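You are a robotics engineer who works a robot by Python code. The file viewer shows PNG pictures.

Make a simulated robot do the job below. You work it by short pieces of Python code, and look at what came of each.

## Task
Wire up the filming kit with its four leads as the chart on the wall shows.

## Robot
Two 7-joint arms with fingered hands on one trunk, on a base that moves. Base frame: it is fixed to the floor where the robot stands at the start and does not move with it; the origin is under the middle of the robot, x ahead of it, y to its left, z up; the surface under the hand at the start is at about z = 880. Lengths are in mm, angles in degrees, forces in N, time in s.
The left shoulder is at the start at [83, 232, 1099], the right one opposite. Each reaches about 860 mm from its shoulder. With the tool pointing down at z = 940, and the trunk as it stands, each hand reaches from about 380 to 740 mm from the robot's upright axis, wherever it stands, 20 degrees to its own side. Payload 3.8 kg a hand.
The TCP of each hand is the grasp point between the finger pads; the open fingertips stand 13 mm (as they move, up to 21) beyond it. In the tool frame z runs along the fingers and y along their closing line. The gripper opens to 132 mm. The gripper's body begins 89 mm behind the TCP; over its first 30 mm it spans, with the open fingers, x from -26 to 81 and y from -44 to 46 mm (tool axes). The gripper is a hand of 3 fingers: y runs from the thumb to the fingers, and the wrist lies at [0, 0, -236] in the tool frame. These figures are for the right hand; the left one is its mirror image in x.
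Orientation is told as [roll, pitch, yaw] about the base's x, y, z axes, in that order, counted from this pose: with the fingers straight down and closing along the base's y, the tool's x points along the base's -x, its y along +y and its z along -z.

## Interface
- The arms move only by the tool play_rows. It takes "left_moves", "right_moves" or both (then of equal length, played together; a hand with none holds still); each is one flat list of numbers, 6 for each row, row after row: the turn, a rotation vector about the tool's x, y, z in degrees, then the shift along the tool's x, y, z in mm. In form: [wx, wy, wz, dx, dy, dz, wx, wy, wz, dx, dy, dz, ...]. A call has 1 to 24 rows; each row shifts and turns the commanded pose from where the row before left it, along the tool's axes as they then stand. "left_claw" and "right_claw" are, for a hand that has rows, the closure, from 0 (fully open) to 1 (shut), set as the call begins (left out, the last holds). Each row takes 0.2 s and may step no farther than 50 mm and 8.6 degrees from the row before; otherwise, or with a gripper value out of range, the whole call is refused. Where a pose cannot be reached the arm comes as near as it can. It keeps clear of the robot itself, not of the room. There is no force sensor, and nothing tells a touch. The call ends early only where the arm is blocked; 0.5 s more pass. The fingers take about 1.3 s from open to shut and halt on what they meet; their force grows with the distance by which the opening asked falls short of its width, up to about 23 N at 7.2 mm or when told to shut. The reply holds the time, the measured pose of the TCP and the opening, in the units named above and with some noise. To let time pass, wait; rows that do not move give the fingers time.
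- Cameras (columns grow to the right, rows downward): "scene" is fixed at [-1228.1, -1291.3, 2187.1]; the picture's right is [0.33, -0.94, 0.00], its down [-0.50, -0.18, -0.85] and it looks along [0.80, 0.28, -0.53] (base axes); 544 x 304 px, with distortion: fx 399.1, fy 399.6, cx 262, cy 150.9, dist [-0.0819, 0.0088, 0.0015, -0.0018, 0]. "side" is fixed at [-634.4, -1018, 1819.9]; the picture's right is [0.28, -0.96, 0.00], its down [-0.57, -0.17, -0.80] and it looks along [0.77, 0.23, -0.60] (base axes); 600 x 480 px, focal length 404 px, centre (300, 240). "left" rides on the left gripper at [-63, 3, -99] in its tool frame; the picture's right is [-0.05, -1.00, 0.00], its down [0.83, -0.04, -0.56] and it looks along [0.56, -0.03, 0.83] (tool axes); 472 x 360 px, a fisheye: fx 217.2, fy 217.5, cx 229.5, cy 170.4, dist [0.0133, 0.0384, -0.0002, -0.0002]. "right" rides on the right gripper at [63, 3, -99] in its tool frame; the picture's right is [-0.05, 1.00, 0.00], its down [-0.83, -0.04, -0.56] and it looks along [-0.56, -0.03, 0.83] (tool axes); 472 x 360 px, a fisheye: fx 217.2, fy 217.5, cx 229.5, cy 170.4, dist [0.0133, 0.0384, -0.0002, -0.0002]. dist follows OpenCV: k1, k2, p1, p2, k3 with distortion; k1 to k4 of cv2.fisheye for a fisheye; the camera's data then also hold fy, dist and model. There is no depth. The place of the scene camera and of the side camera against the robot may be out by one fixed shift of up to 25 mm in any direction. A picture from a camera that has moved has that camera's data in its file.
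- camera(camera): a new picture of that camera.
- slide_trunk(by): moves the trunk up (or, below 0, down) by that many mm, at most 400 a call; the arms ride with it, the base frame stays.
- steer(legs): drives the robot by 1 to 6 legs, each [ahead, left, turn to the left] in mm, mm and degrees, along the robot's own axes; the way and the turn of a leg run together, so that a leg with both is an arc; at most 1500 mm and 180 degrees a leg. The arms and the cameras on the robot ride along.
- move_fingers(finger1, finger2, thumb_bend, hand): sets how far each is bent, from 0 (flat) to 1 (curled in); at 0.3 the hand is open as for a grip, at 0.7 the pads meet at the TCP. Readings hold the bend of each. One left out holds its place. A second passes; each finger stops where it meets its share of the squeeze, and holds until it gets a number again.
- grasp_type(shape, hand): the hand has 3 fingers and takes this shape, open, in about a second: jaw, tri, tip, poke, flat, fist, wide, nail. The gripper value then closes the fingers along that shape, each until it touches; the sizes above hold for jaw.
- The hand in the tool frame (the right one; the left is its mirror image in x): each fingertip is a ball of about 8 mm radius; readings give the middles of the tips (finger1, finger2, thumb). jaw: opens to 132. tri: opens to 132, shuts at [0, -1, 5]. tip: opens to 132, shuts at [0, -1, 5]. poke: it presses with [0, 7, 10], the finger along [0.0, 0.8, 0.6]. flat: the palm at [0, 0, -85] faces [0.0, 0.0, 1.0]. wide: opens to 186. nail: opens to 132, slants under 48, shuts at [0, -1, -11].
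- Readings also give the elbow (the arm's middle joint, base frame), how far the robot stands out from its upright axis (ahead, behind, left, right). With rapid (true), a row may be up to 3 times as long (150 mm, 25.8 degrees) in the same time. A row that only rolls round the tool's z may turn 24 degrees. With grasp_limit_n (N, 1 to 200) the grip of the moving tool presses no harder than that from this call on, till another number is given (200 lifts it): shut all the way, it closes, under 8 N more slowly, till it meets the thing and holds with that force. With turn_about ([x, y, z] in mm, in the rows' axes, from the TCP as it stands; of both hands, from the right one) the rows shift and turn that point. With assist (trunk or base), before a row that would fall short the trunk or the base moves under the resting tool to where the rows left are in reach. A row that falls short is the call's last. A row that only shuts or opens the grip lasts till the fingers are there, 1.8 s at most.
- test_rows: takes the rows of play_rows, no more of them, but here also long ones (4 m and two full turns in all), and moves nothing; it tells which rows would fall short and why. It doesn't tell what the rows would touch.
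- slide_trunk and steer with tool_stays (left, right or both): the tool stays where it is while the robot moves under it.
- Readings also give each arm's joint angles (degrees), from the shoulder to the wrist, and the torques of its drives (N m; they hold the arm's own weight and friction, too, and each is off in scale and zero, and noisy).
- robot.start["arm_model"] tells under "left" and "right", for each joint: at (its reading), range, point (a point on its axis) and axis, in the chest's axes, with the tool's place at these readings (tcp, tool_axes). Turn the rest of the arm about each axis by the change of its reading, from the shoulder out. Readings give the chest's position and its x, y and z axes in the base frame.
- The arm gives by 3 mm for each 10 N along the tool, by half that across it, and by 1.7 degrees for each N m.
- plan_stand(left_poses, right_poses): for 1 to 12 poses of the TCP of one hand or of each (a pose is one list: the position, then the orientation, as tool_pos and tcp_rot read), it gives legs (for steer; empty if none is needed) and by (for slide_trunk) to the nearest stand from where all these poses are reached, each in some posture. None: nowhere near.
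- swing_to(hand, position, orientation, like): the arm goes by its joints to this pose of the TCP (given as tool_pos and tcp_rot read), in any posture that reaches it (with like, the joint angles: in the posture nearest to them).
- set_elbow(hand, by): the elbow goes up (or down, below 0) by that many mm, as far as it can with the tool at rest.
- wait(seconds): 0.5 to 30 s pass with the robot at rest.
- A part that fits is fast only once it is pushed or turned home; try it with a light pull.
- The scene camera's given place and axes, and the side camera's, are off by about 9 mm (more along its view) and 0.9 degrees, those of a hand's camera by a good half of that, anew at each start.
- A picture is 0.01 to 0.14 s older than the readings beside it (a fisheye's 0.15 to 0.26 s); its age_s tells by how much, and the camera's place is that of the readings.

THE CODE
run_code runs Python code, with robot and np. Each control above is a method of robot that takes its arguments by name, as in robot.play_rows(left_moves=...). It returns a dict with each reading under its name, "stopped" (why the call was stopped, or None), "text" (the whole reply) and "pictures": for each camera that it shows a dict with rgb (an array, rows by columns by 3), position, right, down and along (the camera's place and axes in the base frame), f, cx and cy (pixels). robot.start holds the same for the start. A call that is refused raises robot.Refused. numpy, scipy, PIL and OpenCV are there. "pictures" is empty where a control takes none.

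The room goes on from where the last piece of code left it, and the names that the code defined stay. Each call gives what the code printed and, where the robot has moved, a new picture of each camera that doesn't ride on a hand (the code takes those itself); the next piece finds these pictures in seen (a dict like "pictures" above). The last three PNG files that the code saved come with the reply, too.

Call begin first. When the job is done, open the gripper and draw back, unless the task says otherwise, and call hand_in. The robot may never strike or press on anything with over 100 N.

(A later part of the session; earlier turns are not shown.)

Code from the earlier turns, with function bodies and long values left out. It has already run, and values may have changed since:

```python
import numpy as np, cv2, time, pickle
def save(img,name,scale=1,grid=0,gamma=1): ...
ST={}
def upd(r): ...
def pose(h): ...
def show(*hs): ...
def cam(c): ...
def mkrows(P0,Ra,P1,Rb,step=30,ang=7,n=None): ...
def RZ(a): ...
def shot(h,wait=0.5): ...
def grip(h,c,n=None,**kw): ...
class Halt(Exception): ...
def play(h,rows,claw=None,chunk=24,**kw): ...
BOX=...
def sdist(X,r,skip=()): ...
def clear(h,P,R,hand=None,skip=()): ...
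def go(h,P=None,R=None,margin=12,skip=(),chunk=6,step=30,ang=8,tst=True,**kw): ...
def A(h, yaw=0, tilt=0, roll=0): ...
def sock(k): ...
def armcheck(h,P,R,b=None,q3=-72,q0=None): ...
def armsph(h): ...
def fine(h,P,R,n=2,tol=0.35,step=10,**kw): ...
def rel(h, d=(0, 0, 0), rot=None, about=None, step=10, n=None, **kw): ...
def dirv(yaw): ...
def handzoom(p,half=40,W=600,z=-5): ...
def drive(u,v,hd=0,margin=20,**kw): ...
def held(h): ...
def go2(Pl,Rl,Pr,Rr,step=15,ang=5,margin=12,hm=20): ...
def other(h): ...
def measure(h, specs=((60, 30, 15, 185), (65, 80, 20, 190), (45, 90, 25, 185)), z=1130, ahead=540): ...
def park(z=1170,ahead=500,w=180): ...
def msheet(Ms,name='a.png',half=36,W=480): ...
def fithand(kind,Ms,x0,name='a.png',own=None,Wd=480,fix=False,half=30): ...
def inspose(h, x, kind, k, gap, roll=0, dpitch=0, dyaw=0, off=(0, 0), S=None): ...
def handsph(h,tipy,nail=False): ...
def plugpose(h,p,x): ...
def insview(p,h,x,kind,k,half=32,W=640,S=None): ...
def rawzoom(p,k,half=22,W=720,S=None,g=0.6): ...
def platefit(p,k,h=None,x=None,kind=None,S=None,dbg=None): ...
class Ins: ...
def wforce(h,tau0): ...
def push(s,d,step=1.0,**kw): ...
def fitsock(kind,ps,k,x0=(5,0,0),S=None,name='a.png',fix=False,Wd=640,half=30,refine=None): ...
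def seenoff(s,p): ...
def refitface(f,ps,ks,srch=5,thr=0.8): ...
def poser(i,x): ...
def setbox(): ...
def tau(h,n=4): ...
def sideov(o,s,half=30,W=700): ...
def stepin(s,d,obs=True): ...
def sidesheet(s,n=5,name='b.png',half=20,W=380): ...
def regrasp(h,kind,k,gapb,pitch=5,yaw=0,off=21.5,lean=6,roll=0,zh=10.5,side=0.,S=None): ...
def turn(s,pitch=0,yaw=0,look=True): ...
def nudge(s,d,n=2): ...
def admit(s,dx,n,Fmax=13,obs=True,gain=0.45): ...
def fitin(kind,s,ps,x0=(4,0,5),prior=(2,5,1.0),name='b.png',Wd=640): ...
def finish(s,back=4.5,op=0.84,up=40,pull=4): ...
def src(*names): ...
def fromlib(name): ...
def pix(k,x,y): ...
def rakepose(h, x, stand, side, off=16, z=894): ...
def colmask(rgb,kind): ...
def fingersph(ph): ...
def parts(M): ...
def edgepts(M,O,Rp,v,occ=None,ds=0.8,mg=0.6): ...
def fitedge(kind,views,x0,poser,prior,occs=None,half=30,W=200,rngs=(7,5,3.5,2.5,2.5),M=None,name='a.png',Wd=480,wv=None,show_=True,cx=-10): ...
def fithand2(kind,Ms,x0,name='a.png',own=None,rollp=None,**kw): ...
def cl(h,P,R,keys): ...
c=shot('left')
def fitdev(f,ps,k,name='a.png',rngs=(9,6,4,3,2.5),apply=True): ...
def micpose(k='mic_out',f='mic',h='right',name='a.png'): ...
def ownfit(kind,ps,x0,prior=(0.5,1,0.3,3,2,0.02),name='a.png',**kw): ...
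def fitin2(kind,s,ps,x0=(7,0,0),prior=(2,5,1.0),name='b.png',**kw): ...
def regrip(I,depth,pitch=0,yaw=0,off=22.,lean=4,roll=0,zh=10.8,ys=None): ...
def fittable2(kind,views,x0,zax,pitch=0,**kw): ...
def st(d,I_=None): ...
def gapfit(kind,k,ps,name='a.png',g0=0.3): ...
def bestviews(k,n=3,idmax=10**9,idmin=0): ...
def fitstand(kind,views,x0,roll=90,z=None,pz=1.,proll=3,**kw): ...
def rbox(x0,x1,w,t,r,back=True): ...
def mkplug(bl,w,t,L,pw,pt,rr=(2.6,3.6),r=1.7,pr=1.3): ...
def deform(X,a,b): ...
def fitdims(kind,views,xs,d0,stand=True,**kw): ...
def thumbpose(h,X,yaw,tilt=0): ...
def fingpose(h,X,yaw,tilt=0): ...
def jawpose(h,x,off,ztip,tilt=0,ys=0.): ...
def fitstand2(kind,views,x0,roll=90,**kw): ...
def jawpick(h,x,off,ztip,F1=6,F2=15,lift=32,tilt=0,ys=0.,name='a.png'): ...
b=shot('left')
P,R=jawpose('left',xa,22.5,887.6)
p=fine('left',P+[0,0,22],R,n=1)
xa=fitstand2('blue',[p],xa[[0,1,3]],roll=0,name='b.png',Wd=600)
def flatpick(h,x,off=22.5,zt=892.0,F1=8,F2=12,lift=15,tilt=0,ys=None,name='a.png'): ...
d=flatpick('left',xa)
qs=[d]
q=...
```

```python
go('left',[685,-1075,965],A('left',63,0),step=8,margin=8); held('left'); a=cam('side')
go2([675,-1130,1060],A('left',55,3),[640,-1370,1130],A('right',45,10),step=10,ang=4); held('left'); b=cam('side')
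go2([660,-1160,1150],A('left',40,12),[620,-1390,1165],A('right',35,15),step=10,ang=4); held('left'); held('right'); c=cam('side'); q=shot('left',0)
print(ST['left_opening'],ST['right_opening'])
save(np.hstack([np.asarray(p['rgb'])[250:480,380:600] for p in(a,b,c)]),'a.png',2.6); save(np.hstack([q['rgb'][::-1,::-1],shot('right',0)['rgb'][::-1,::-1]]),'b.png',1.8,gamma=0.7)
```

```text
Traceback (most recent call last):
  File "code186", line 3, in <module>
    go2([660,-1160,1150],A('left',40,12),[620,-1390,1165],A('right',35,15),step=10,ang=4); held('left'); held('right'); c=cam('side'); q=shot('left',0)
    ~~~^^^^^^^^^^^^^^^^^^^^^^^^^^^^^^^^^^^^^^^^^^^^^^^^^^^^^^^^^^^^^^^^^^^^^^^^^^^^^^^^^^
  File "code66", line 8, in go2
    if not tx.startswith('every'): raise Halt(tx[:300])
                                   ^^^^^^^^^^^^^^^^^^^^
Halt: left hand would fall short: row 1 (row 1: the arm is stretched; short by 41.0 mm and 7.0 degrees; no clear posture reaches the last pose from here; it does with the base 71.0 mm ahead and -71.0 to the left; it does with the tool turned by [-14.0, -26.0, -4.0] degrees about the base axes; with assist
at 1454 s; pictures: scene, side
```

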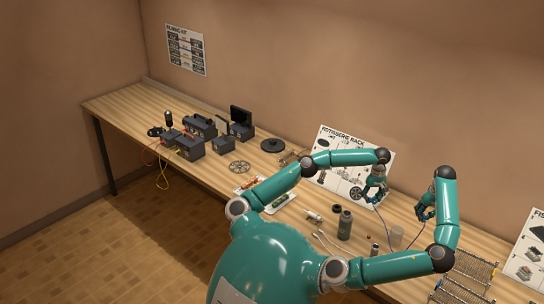

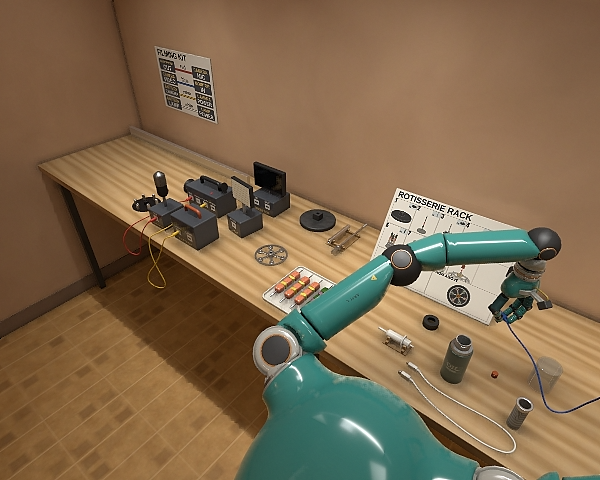

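```python
print(armcheck('left',[675,-1130,1060],A('left',55,3),(130,-1250,0)),armcheck('right',[640,-1370,1130],A('right',45,10),(130,-1250,0)))
drive(130,-1250,0,tool_stays='both'); held('left'); held('right')
go2([660,-1150,1160],A('left',35,12),[630,-1390,1175],A('right',35,15),step=10,ang=4); held('left'); held('right'); c=cam('side'); q=shot('left',0); r_=shot('right',0)
go2([640,-1070,1230],A('left',0,20),[620,-1470,1230],A('right',20,20),step=12,ang=4); held('left'); held('right'); d_=cam('scene')
print(ST['left_opening'],ST['right_opening']); show()
save(np.hstack([q['rgb'][::-1,::-1],r_['rgb'][::-1,::-1]]),'b.png',1.8,gamma=0.7)
save(np.asarray(d_['rgb'])[100:304,280:544],'a.png',4)
```

```text
([131, 53, -72, 79, 105, -107, 23], np.float64(0.0), [495.0, -913.0, 1208.0], 173, 'bottle') ([138, 63, -72, 88, 114, -101, -74], np.float64(0.0), [459.0, -1628.0, 1245.0], 150, 'rack1')
11.9 3.4
left pos [  639.4 -1069.8  1231.1] rpy [  0.   19.5 179.9] open 11.9 q [157, 67, -84, 84, 111, -105, -38] elb [ 405. -862. 1306.]
right pos [  619.4 -1470.7  1228.8] rpy [  0.2 -20.   20. ] open 3.4 q [158, 78, -86, 89, 117, -102, -61] elb [  376. -1682.  1290.]
base [  129. -1246.] -0.1 trunk [-380.0, 101.0] t 1464.7
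at 1465 s; pictures: scene, side, b.png, a.png
```

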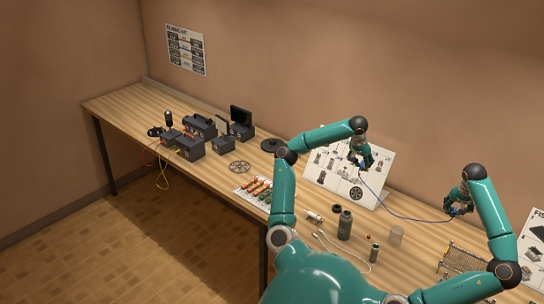

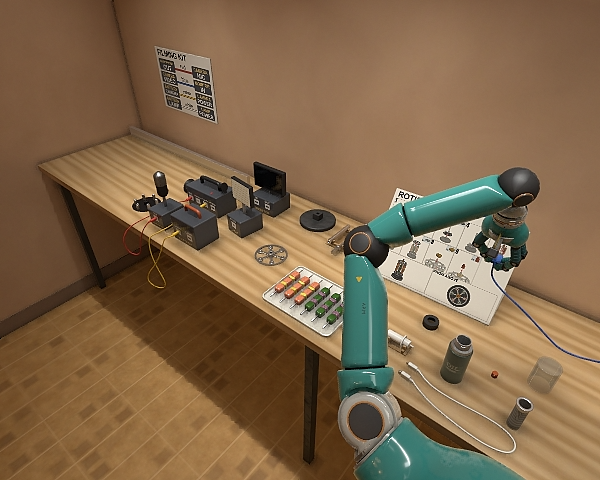

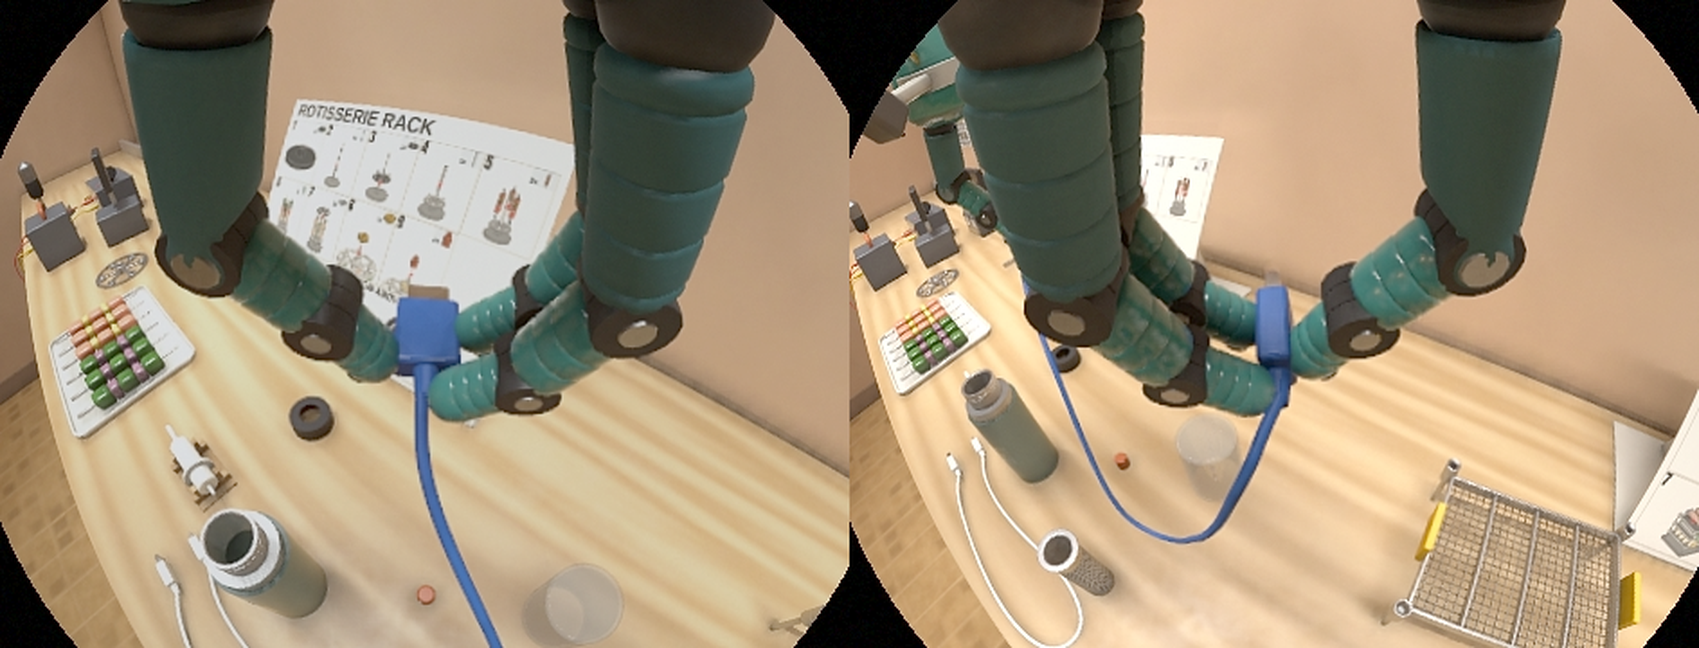

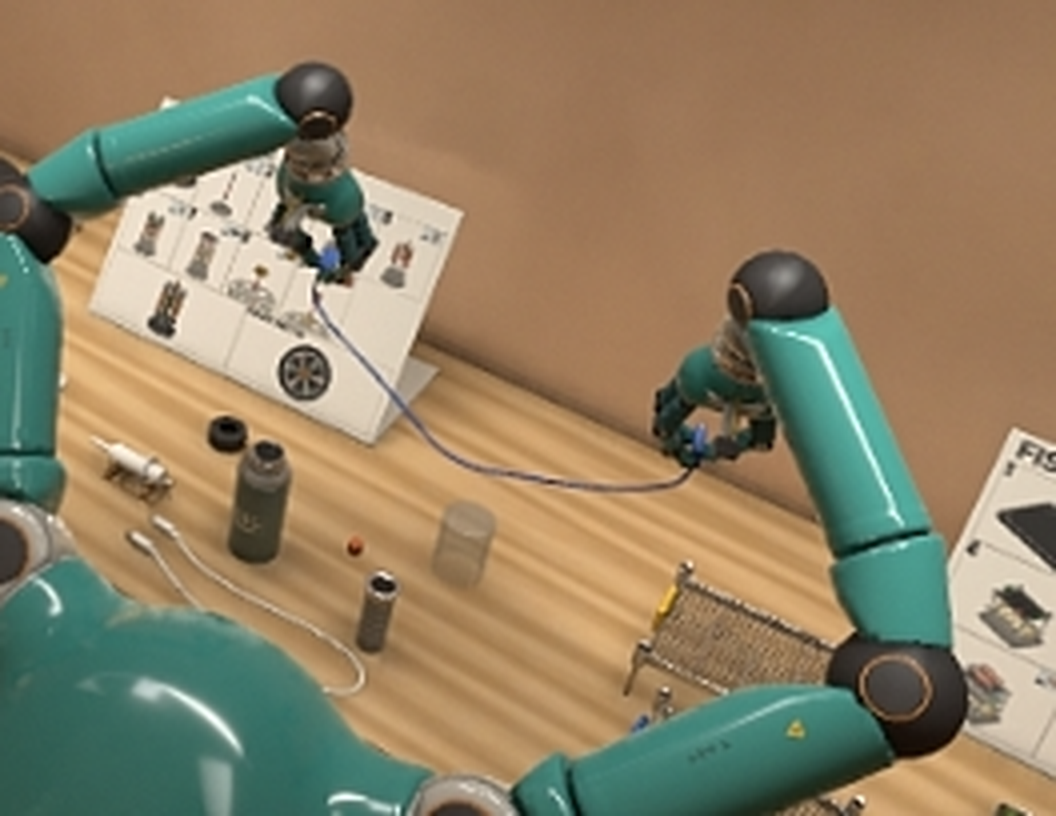

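```python
drive(-200,-1246,0); held('left'); held('right'); drive(-200,-330,0); held('left'); held('right')
print(park(1170,500,170))
ML=measure('left'); print(ST['left_opening'])
XL=fithand2('blue',ML,np.array([22.8,1.4,-10.1,2.2,-5,4]),name='a.png',own=[ML[-1][1]])
```

```text
230.7
37.9 11.9 3.4
38.3 11.9 3.4
47.3 11.9 3.4
11.9
left [22.62  1.16 -9.17  1.62 -5.55  4.19] view offs [ 0.23  0.4  -0.11 -0.24  0.09 -0.16] tip [ 31.57   1.41 -10.04]
at 1488 s; pictures: scene, side, a.png
```

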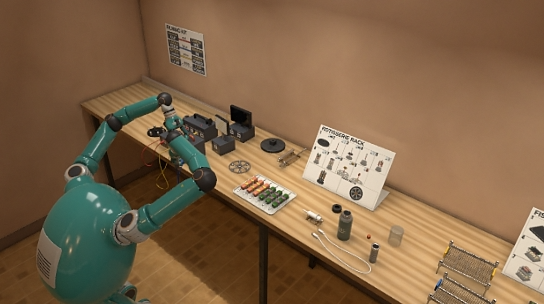

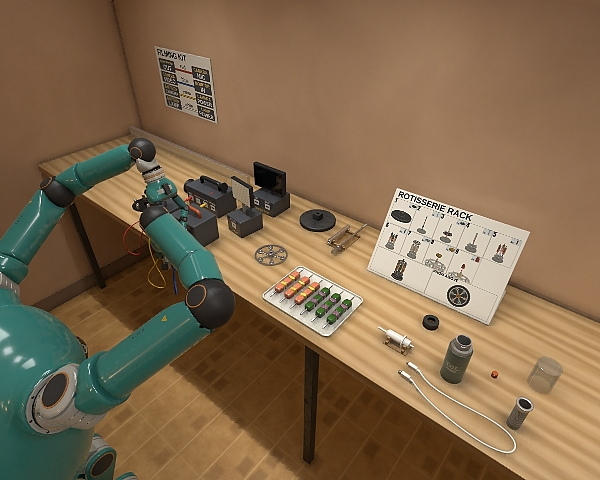

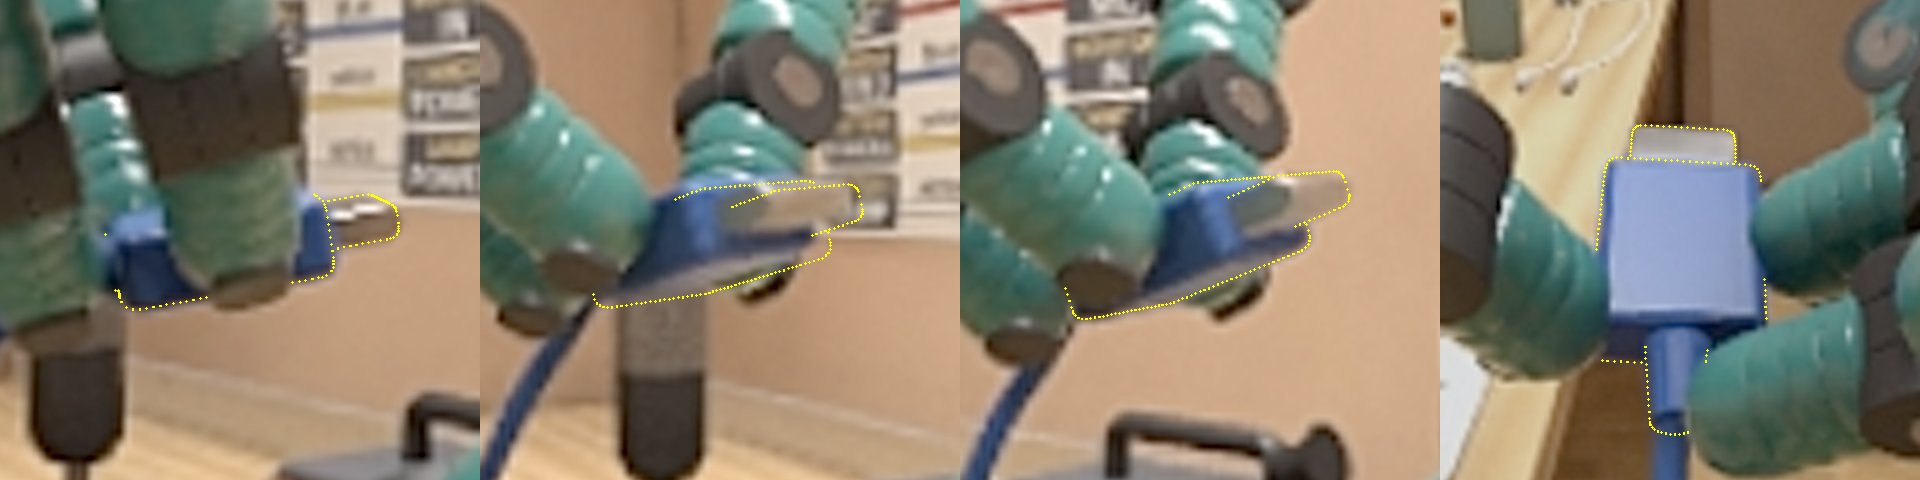

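```python
XL=XL[:6].copy(); print(park(1170,500,150))
S=sock('cam_pow')[0]; BOX['yplug']=(S[0]-26,S[0],S[1]-6.5,S[1]+5,919.5,930.5,1.3); BOX['yplug2']=(S[0]-55,S[0]-26,S[1]-4.5,S[1]+6,918,929,1.3)
S=sock('cam_mic')[0]; BOX['rplug']=(S[0]-40,S[0],S[1]-6,S[1]+6,919.5,930.5,1.3); S=sock('mic_out')[0]; BOX['rplug2']=(S[0]-40,S[0],S[1]-6,S[1]+6,919.5,930.5,2)
S=sock('bat_cam')[0]; BOX['yplug3']=(S[0]-45,S[0],S[1]-5.5,S[1]+5.5,919.5,930.5,0)
for gap in(12,4,-9):
    P,R=inspose('left',XL,'blue','cam_vid',gap); print(gap,P.round(1),cl('left',P,R,['yplug','yplug2','cam','bat','bath','michead','lamp','panel']))
P,R=inspose('left',XL,'blue','cam_vid',4)
for b in((40,-200,0),(40,-280,0),(60,-340,0),(100,-340,0),(100,-400,0),(120,-300,-15)): print(b,armcheck('left',P,R,b),armcheck('right',[540,-260,895],A('right',0,0,-48),b))
print(sock('cam_vid'))
```

```text
54.8
12 [638.7   2.4 932. ] {'yplug': 15.3, 'yplug2': 9.3, 'cam': 24.4, 'bat': 16.3, 'bath': 7.8, 'michead': 72.5, 'lamp': 62.2, 'panel': 77.2}
4 [646.7   2.5 932. ] {'yplug': 9.8, 'yplug2': 9.3, 'cam': 16.4, 'bat': 24.2, 'bath': 12.0, 'michead': 75.8, 'lamp': 61.6, 'panel': 72.3}
-9 [659.7   2.8 932. ] {'yplug': 6.4, 'yplug2': 9.5, 'cam': 3.4, 'bat': 25.0, 'bath': 21.9, 'michead': 79.1, 'lamp': 62.5, 'panel': 65.4}
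(40, -200, 0) ([113, 64, -72, 83, 97, -88, -45], np.float64(0.0), [394.0, 209.0, 1135.0], -9, 'michead') ([98, 73, -72, 106, 125, -46, -50], np.float64(0.0), [351.0, -665.0, 1089.0], 96, 'skew')
(40, -280, 0) ([111, 72, -72, 81, 98, -88, -55], np.float64(0.0), [365.0, 167.0, 1137.0], -1, 'michead') ([101, 61, -72, 105, 114, -44, -36], np.float64(0.0), [392.0, -694.0, 1075.0], 93, 'skew')
(60, -340, 0) ([108, 81, -72, 84, 100, -87, -61], np.float64(0.0), [351.0, 139.0, 1141.0], 9, 'michead') ([103, 53, -72, 106, 103, -42, -23], np.float64(0.0), [434.0, -715.0, 1066.0], 92, 'skew')
(100, -340, 0) ([107, 87, -72, 95, 102, -85, -56], np.float64(0.0), [360.0, 160.0, 1148.0], 6, 'michead') ([102, 55, -72, 115, 96, -40, -13], np.float64(0.0), [469.0, -726.0, 1067.0], 92, 'skew')
(100, -400, 0) ([105, 91, -72, 89, 103, -85, -66], np.float64(0.0), [340.0, 112.0, 1149.0], 19, 'michead') ([104, 44, -72, 109, 89, -42, -6], np.float64(0.0), [491.0, -731.0, 1057.0], 90, 'skew')
(120, -300, -15) ([101, 114, -72, 114, 106, -79, -49], np.float64(0.0), [380.0, 192.0, 1179.0], 11, 'michead') ([104, 42, -72, 107, 104, -45, -26], np.float64(0.0), [419.0, -709.0, 1055.0], 90, 'skew')
(array([683.06873569,   3.37068941, 925.        ]), np.float64(1.2748858711789635))
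at 1492 s; pictures: scene, side
```

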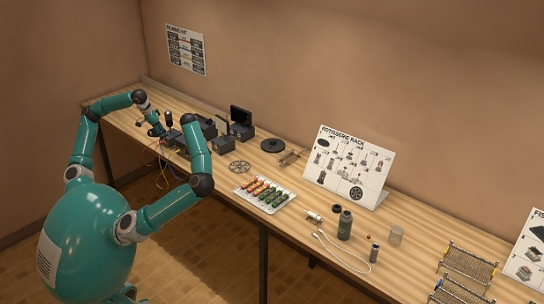

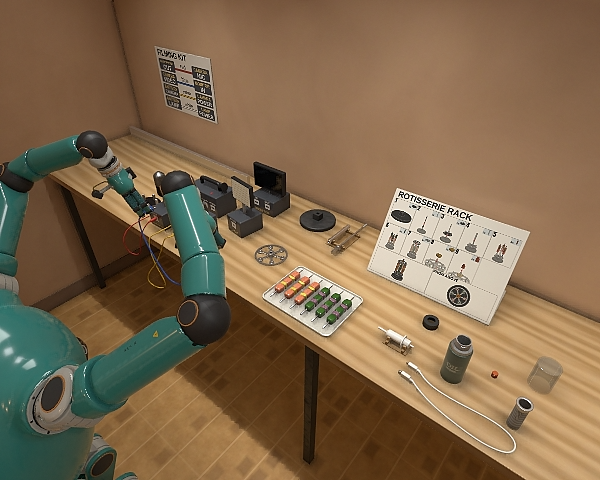

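```python
for b in((100,-400,0,0),(100,-400,0,80),(80,-440,0,0),(80,-440,0,80),(60,-340,0,80)):
    for q3 in(-72,-90): print(b,q3,armcheck('left',P,R,b,q3),armcheck('left',[628,-200,978],A('left',0),b,q3)[1:],armcheck('right',[540,-260,895],A('right',0,0,-48),b,q3)[1:])
show()
```

```text
(100, -400, 0, 0) -72 ([105, 91, -72, 89, 103, -85, -66], np.float64(0.0), [340.0, 112.0, 1149.0], 19, 'michead') (np.float64(0.0), [436.0, 24.0, 1166.0], 82, 'michead') (np.float64(0.0), [491.0, -731.0, 1057.0], 90, 'skew')
(100, -400, 0, 0) -90 ([119, 92, -90, 90, 107, -81, -68], np.float64(0.0), [338.0, 107.0, 1172.0], 26, 'michead') (np.float64(0.0), [424.0, 19.0, 1206.0], 83, 'panel') (np.float64(0.0), [492.0, -721.0, 1128.0], 99, 'skew')
(100, -400, 0, 80) -72 ([95, 90, -72, 91, 100, -75, -66], np.float64(0.0), [343.0, 116.0, 1203.0], 33, 'michead') (np.float64(0.0), [439.0, 32.0, 1205.0], 83, 'panel') (np.float64(0.0), [479.0, -728.0, 1073.0], 93, 'skew')
(100, -400, 0, 80) -90 ([109, 91, -90, 92, 104, -70, -67], np.float64(0.0), [345.0, 110.0, 1227.0], 40, 'michead') (np.float64(0.0), [434.0, 25.0, 1249.0], 83, 'panel') (np.float64(0.0), [495.0, -717.0, 1143.0], 99, 'skew')
(80, -440, 0, 0) -72 ([105, 89, -72, 79, 103, -87, -75], np.float64(0.0), [329.0, 68.0, 1144.0], 31, 'michead') (np.float64(0.0), [408.0, -4.0, 1162.0], 83, 'panel') (np.float64(0.0), [480.0, -729.0, 1054.0], 89, 'skew')
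(80, -440, 0, 0) -90 ([117, 90, -90, 79, 108, -82, -76], np.float64(0.0), [328.0, 63.0, 1167.0], 37, 'michead') (np.float64(0.0), [398.0, -10.0, 1200.0], 83, 'panel') (np.float64(0.0), [481.0, -720.0, 1125.0], 98, 'skew')
(80, -440, 0, 80) -72 ([95, 88, -72, 81, 101, -77, -75], np.float64(0.0), [331.0, 72.0, 1197.0], 41, 'michead') (np.float64(0.0), [410.0, 4.0, 1205.0], 83, 'panel') (np.float64(0.0), [469.0, -725.0, 1071.0], 92, 'skew')
(80, -440, 0, 80) -90 ([107, 89, -90, 81, 106, -72, -76], np.float64(0.0), [333.0, 66.0, 1221.0], 47, 'michead') (np.float64(0.0), [406.0, -3.0, 1245.0], 83, 'panel') (np.float64(0.0), [483.0, -716.0, 1141.0], 99, 'skew')
(60, -340, 0, 80) -72 ([99, 79, -72, 86, 96, -78, -60], np.float64(0.0), [352.0, 143.0, 1188.0], 23, 'michead') (np.float64(0.0), [438.0, 30.0, 1197.0], 83, 'panel') (np.float64(0.0), [428.0, -710.0, 1089.0], 95, 'skew')
(60, -340, 0, 80) -90 ([111, 80, -90, 86, 103, -72, -61], np.float64(0.0), [354.0, 137.0, 1220.0], 34, 'michead') (np.float64(0.0), [432.0, 24.0, 1244.0], 83, 'panel') (np.float64(0.0), [441.0, -701.0, 1150.0], 99, 'skew')
left pos [ 304.  -173.3 1169.9] rpy [  0.   20.1 160.1] open 11.9 q [149, 72, -79, 98, 112, -95, -48] elb [  90.   90. 1274.]
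right pos [ 304.8 -471.5 1172.1] rpy [ -0.1 -20.1  20. ] open 3.4 q [152, 72, -83, 97, 114, -94, -50] elb [  80. -736. 1281.]
base [-197. -323.] 0.1 trunk [-381.0, 101.0] t 1491.6
at 1492 s; pictures: none, as the robot has not moved
```

```python
upd(robot.slide_trunk(by=80)); drive(-90,-440,0); show()
go2([385,-215,1100],A('left',0,8),[385,-400,1100],A('right',0,8),step=15,ang=5,hm=12)
go2([385,-215,985],A('left',0,0),[385,-400,985],A('right',0,0),step=12,ang=5,hm=12); held('left'); held('right'); a=cam('side')
drive(80,-440,0); held('left'); held('right'); show(); q=shot('left'); r_=shot('right',0)
save(np.hstack([q['rgb'][::-1,::-1],r_['rgb'][::-1,::-1]]),'b.png',1.8,gamma=0.7)
```

```text
left pos [ 410.6 -290.2 1249.7] rpy [  0.   20.1 159.6] open 11.9 q [111, 58, -45, 90, 95, -111, -50] elb [ 219.  -51. 1291.]
right pos [ 407.9 -588.2 1251.5] rpy [ -0.4 -20.1  20.1] open 3.4 q [112, 58, -47, 90, 95, -110, -50] elb [ 213. -824. 1298.]
base [ -91. -439.] -0.5 trunk [-461.0, 21.0] t 1496.2
left pos [ 551.9 -211.7  985.3] rpy [   0.     0.1 -179.8] open 11.9 q [91, 68, -67, 103, 96, -92, -34] elb [ 359.   13. 1209.]
right pos [ 554.4 -394.9  986.7] rpy [-0.   0.4  0.6] open 3.4 q [106, 28, -74, 79, 96, -91, -16] elb [ 447. -674. 1214.]
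base [  74. -438.] 0.2 trunk [-460.0, 21.0] t 1506.7
at 1507 s; pictures: scene, side, b.png
```

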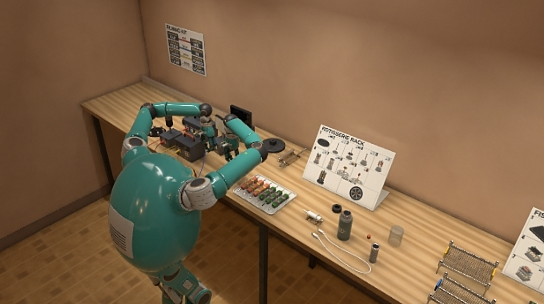

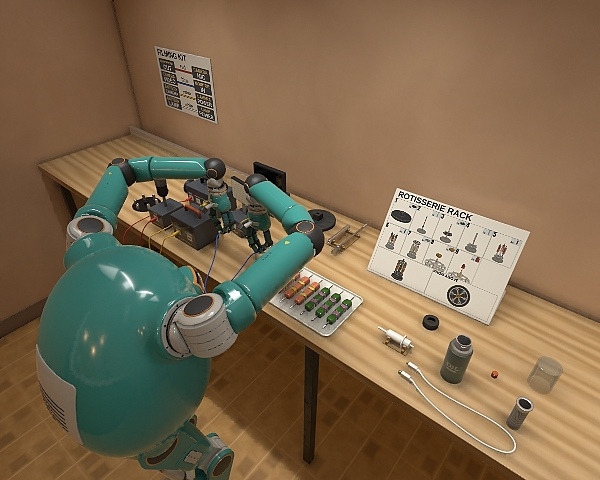

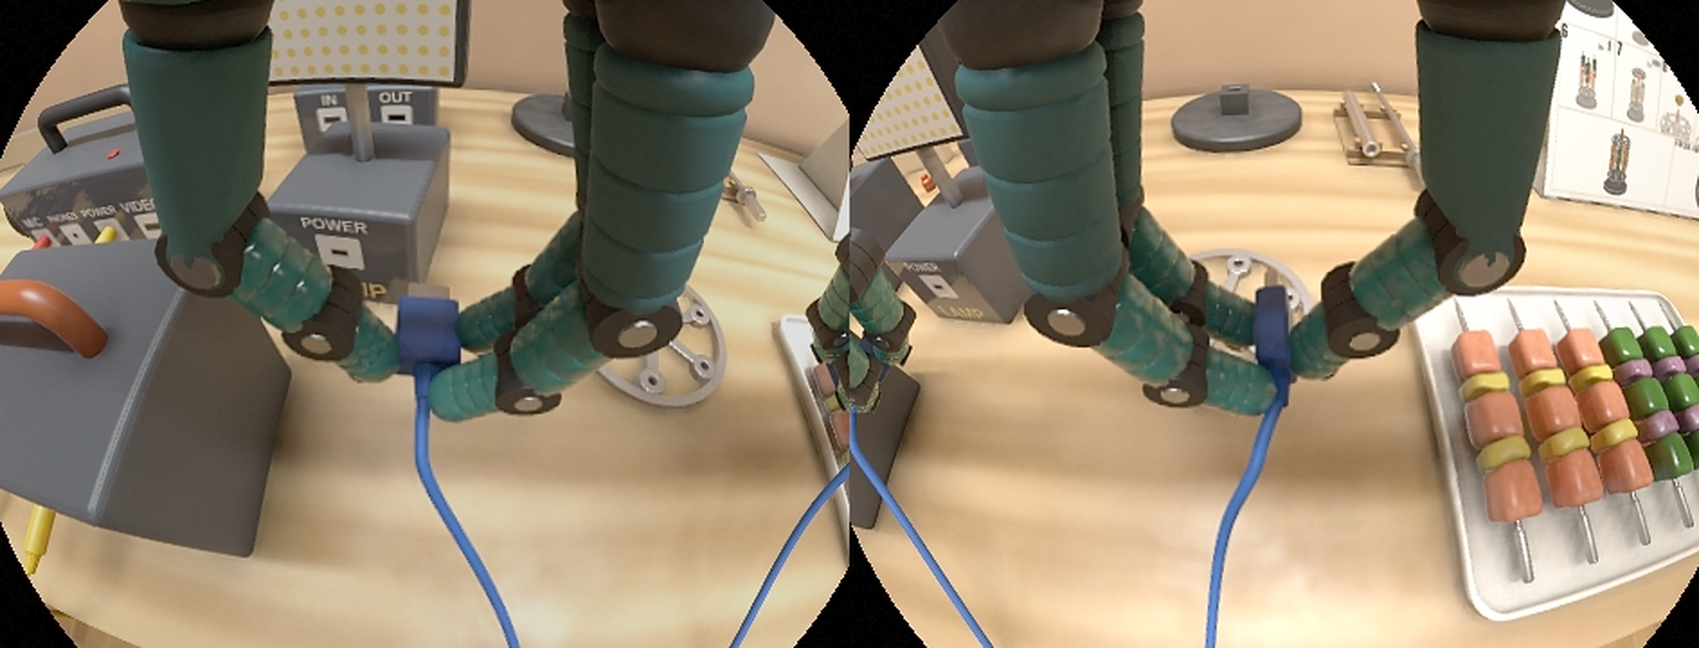

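```python
go('left',[630,-200,985],A('left',0,0),step=10,margin=8); held('left')
go2([632,-100,985],A('left',0,0),[535,-320,970],A('right',0,0),step=10,margin=6,hm=15); held('left'); a=shot('left')
go2([634,-20,982],A('left',0,0),[535,-275,950],A('right',0,0),step=10,margin=6,hm=15); held('left'); held('right'); b=shot('left'); r_=shot('right',0)
save(np.hstack([q['rgb'][::-1,::-1] for q in(a,b,r_)]),'a.png',1.35,gamma=0.7); print(sdist(*armsph('left'))); xl=ownfit('blue',[b],XL,prior=(1,1,0.3,3,2,2),name='b.png')
```

```text
(np.float64(90.58135070487702), 'michead', np.int64(22))
own [23.3   1.33 -9.4   2.51 -3.8   6.23] tip [ 32.27   1.72 -10.  ] was [ 31.57   1.41 -10.04]
at 1517 s; pictures: scene, side, a.png, b.png
```

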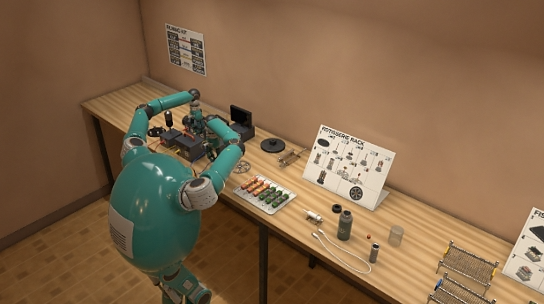

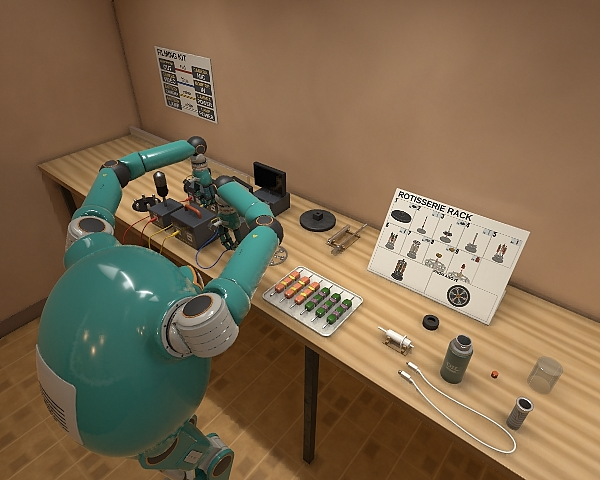

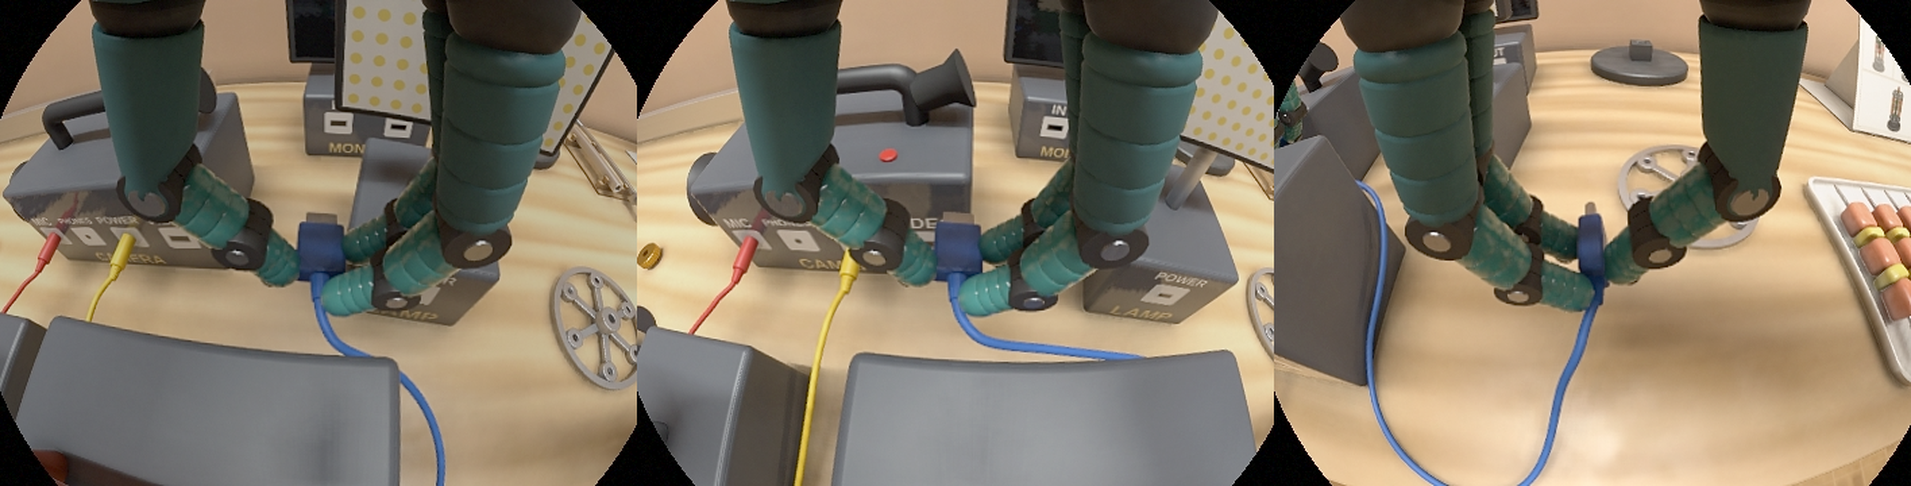

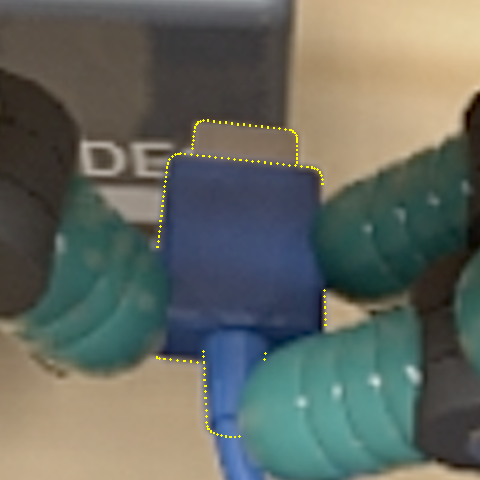

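```python
P,R=inspose('left',xl,'blue','cam_vid',12); go('left',P+[0,-4,22],R,step=8,margin=5); c=shot('left'); go('left',P+[0,0,0],R,step=6,margin=5); d=shot('left'); held('left')
xl=ownfit('blue',[d],(xl+XL)/2,prior=(0.6,1,0.25,3,2,2),name='b.png',Wd=600)
I=Ins('left',xl,'blue','cam_vid'); I.look(); I.to(7); print(sdist(*armsph('left')))
save(np.hstack([rawzoom(I.log[-1],'cam_vid',26,640),insview(I.log[-1],'left',xl,'blue','cam_vid')]),'a.png')
x=refitface('cam',[a,b,c,d,I.log[-1]],['cam_vid','cam_ph'])
```

```text
own [23.14  1.22 -9.35  2.2  -3.28  5.62] tip [32.12  1.57 -9.87] was [ 31.92   1.57 -10.02]
tip(depth,left,up): est [-11.38  -1.04   0.14] seen [-11.38  -1.04   0.14] read [-11.13  -0.61   0.39] plate [-0.45  0.48] rms 10 vis 0.63 open 11.8
tip(depth,left,up): est [-6.8   0.49  0.09] seen [-6.75  0.62  0.05] read [-6.61  1.31  0.15] plate [-0.7   0.24] rms 9 vis 0.47 open 11.8
(np.float64(39.58556729097434), 'michead', np.int64(23))
cam 5 was [681.6   69.58   1.27] now [681.81  70.34   1.35] res 0.58
at 1522 s; pictures: scene, side, b.png, a.png
```

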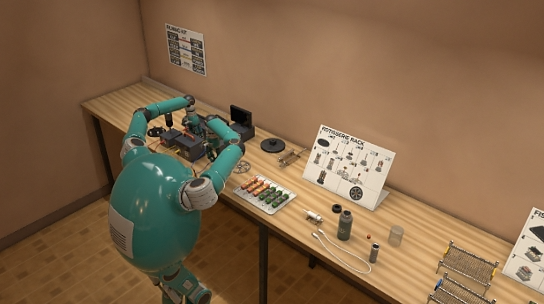

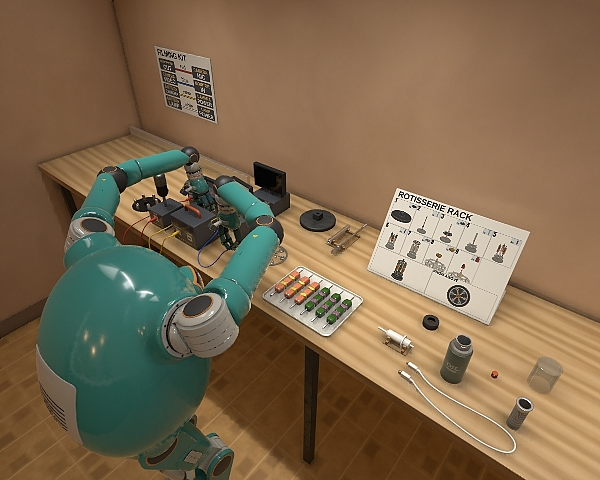

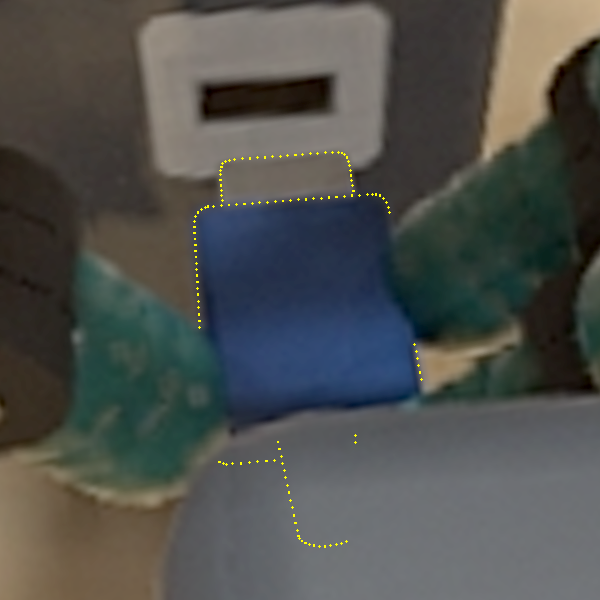

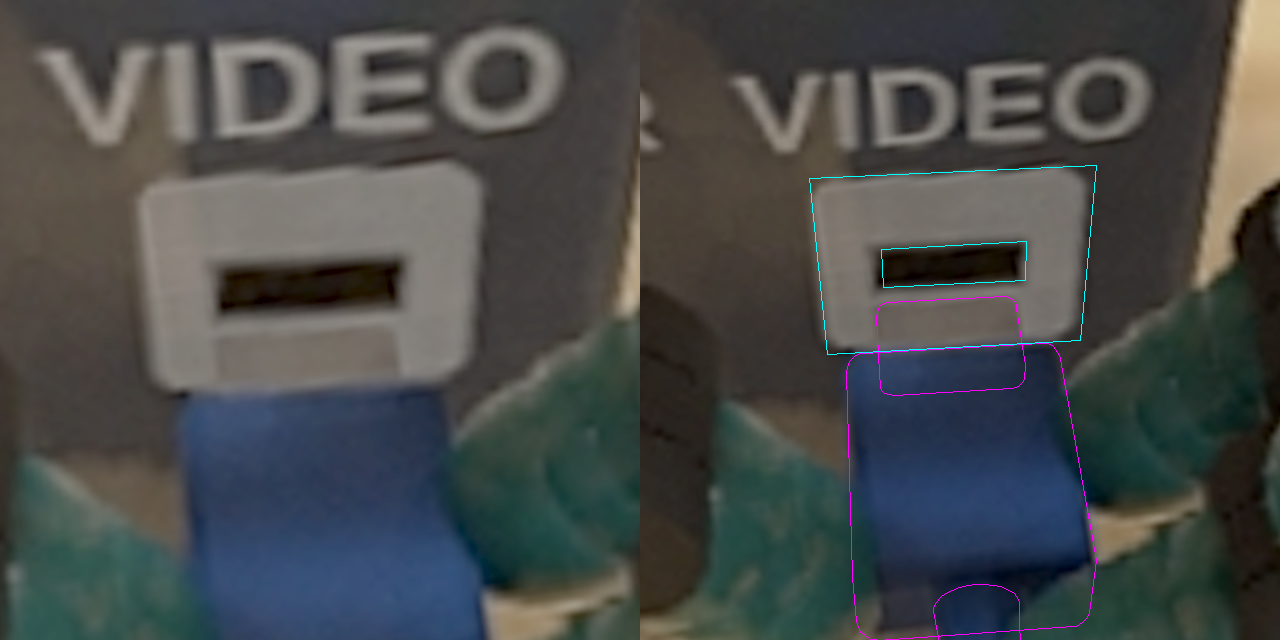

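```python
I.to(4); I.to(2.5); I.tau0=tau('left')
admit(I,1.0,7,Fmax=4.5,obs=False,gain=0.2); save(np.hstack([rawzoom(p,'cam_vid',22,480) for p in I.log[-7::2]]),'a.png')
```

```text
tip(depth,left,up): est [-4.03 -0.34  0.18] seen [-4.23 -0.41  0.36] read [-4.2   0.79  0.3 ] plate [-1.2  -0.02] rms 9 vis 0.40 open 11.8
tip(depth,left,up): est [-2.36 -0.2   0.05] seen [-2.19 -0.28 -0.11] read [-2.19  1.   -0.2 ] plate [-1.28 -0.09] rms 8 vis 0.35 open 11.8
tip(depth,left,up): est [-1.36 -0.17  0.13] seen [-1.37 -0.27 -0.35] read [-1.04  0.43 -0.07] plate [-0.73  0.61] rms 7 vis 0.32 open 11.8
   step [1.   0.03 0.08] F [ 0.1 -0.   0.2]
tip(depth,left,up): est [-0.36 -0.17  0.09] seen [-0.41 -0.52  0.43] read [-0.28  0.22  0.5 ] plate [-0.75  0.19] rms 7 vis 0.29 open 11.8
   step [ 1.    0.01 -0.04] F [-0.   0.2 -0.4]
tip(depth,left,up): est [ 0.64 -0.21  0.17] seen [ 1.06 -0.53  0.03] read [ 1.03 -0.52  0.01] plate [-0.   -0.05] rms 7 vis 0.27 open 11.8
   step [ 1.   -0.04  0.09] F [ 1.1 -0.   0. ]
tip(depth,left,up): est [ 1.64 -0.21  0.17] seen [ 1.13 -0.33 -0.53] read [ 0.99 -0.16 -0.68] plate [-0.16 -0.29] rms 7 vis 0.29 open 11.7
   step [ 1.    0.   -0.01] F [ 2.   0.3 -0.3]
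tip(depth,left,up): est [ 2.64 -0.27  0.23] seen [ 1.91 -0.39 -0.2 ] read [ 1.51  0.06 -0.62] plate [-0.43 -0.83] rms 8 vis 0.27 open 11.7
   step [ 1.   -0.06  0.06] F [ 3.1  0.3 -0.8]
tip(depth,left,up): est [ 3.64 -0.32  0.39] seen [ 2.1  -0.32 -0.11] read [ 1.67  0.12 -0.56] plate [-0.4  -0.89] rms 8 vis 0.26 open 11.7
   step [ 1.   -0.05  0.16] F [ 3.3  0.5 -0.3]
tip(depth,left,up): est [ 4.64 -0.42  0.44] seen [ 3.26 -0.43 -0.58] read [ 3.11 -0.5  -0.72] plate [ 0.08 -0.29] rms 7 vis 0.24 open 11.7
   step [ 1.   -0.1   0.05] F [ 3.7 -0.2  0. ]
at 1539 s; pictures: scene, side, a.png
```

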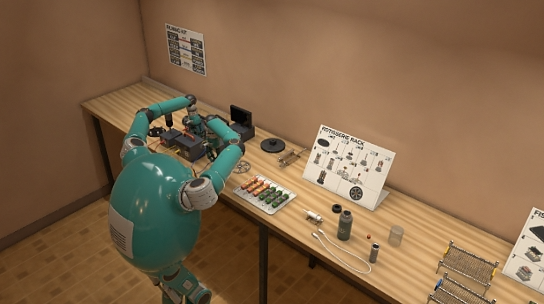

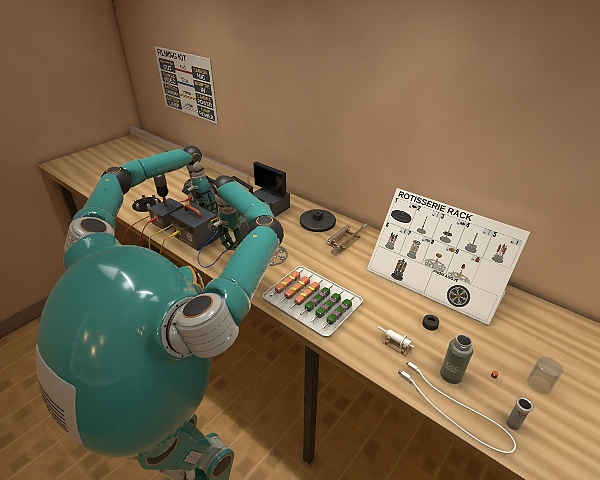

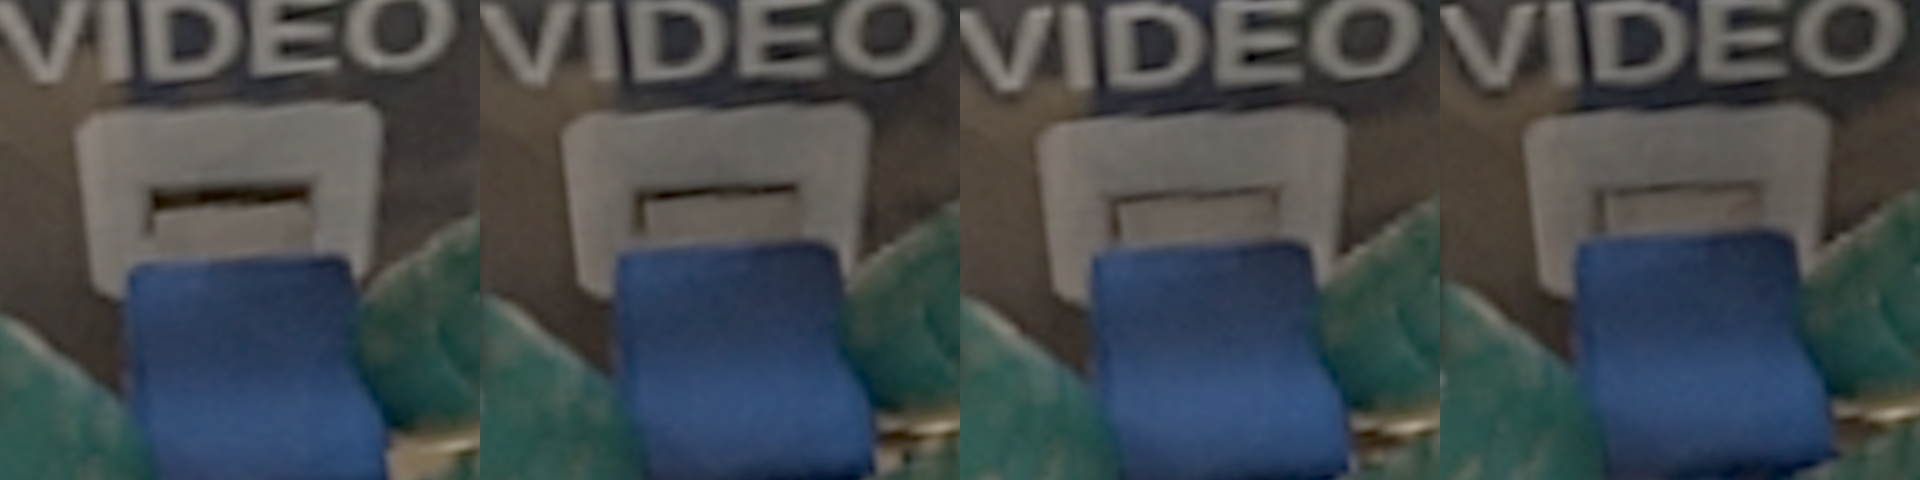

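```python
for i in range(5):
    if I.f[0]<6.5: admit(I,1.0,1,Fmax=7,obs=False,gain=0.2)
save(np.hstack([rawzoom(p,'cam_vid',26,480) for p in I.log[-4:]]),'a.png'); x_=ownfit('blue',I.log[-1:],I.x,prior=(1,1,0.2,3,2,2),name='b.png',Wd=600)
```

```text
tip(depth,left,up): est [ 5.64 -0.37  0.44] seen [ 3.11 -0.34 -0.08] read [ 2.31 -0.31 -0.86] plate [ 0.02 -1.6 ] rms 8 vis 0.26 open 11.7
   step [ 1.    0.04 -0.  ] F [ 5.6  0.4 -0.8]
tip(depth,left,up): est [ 6.64 -0.45  0.6 ] seen [ 3.38 -0.25 -0.14] read [ 2.6  -0.19 -0.9 ] plate [-0.01 -1.57] rms 8 vis 0.25 open 11.7
   step [ 1.   -0.08  0.17] F [ 6.2  0.4 -0.2]
tip(depth,left,up): est [ 7.64 -0.53  0.65] seen [ 4.45 -0.3   0.13] read [ 4.54 -0.18  0.21] plate [-0.13  0.18] rms 6 vis 0.19 open 11.7
   step [ 1.   -0.08  0.05] F [ 6.4  0.1 -0.4]
tip(depth,left,up): est [ 8.64 -0.55  0.74] seen [ 5.42 -0.34 -0.55] read [ 5.43 -0.77 -0.52] plate [0.43 0.05] rms 7 vis 0.19 open 11.7
   step [ 1.   -0.02  0.09] F [ 8.1  0.3 -0.5]
own [21.8   1.3  -9.53  2.78 -9.74  6.4 ] tip [ 30.66   1.73 -11.05] was [32.12  1.57 -9.87]
at 1545 s; pictures: scene, side, a.png, b.png
```

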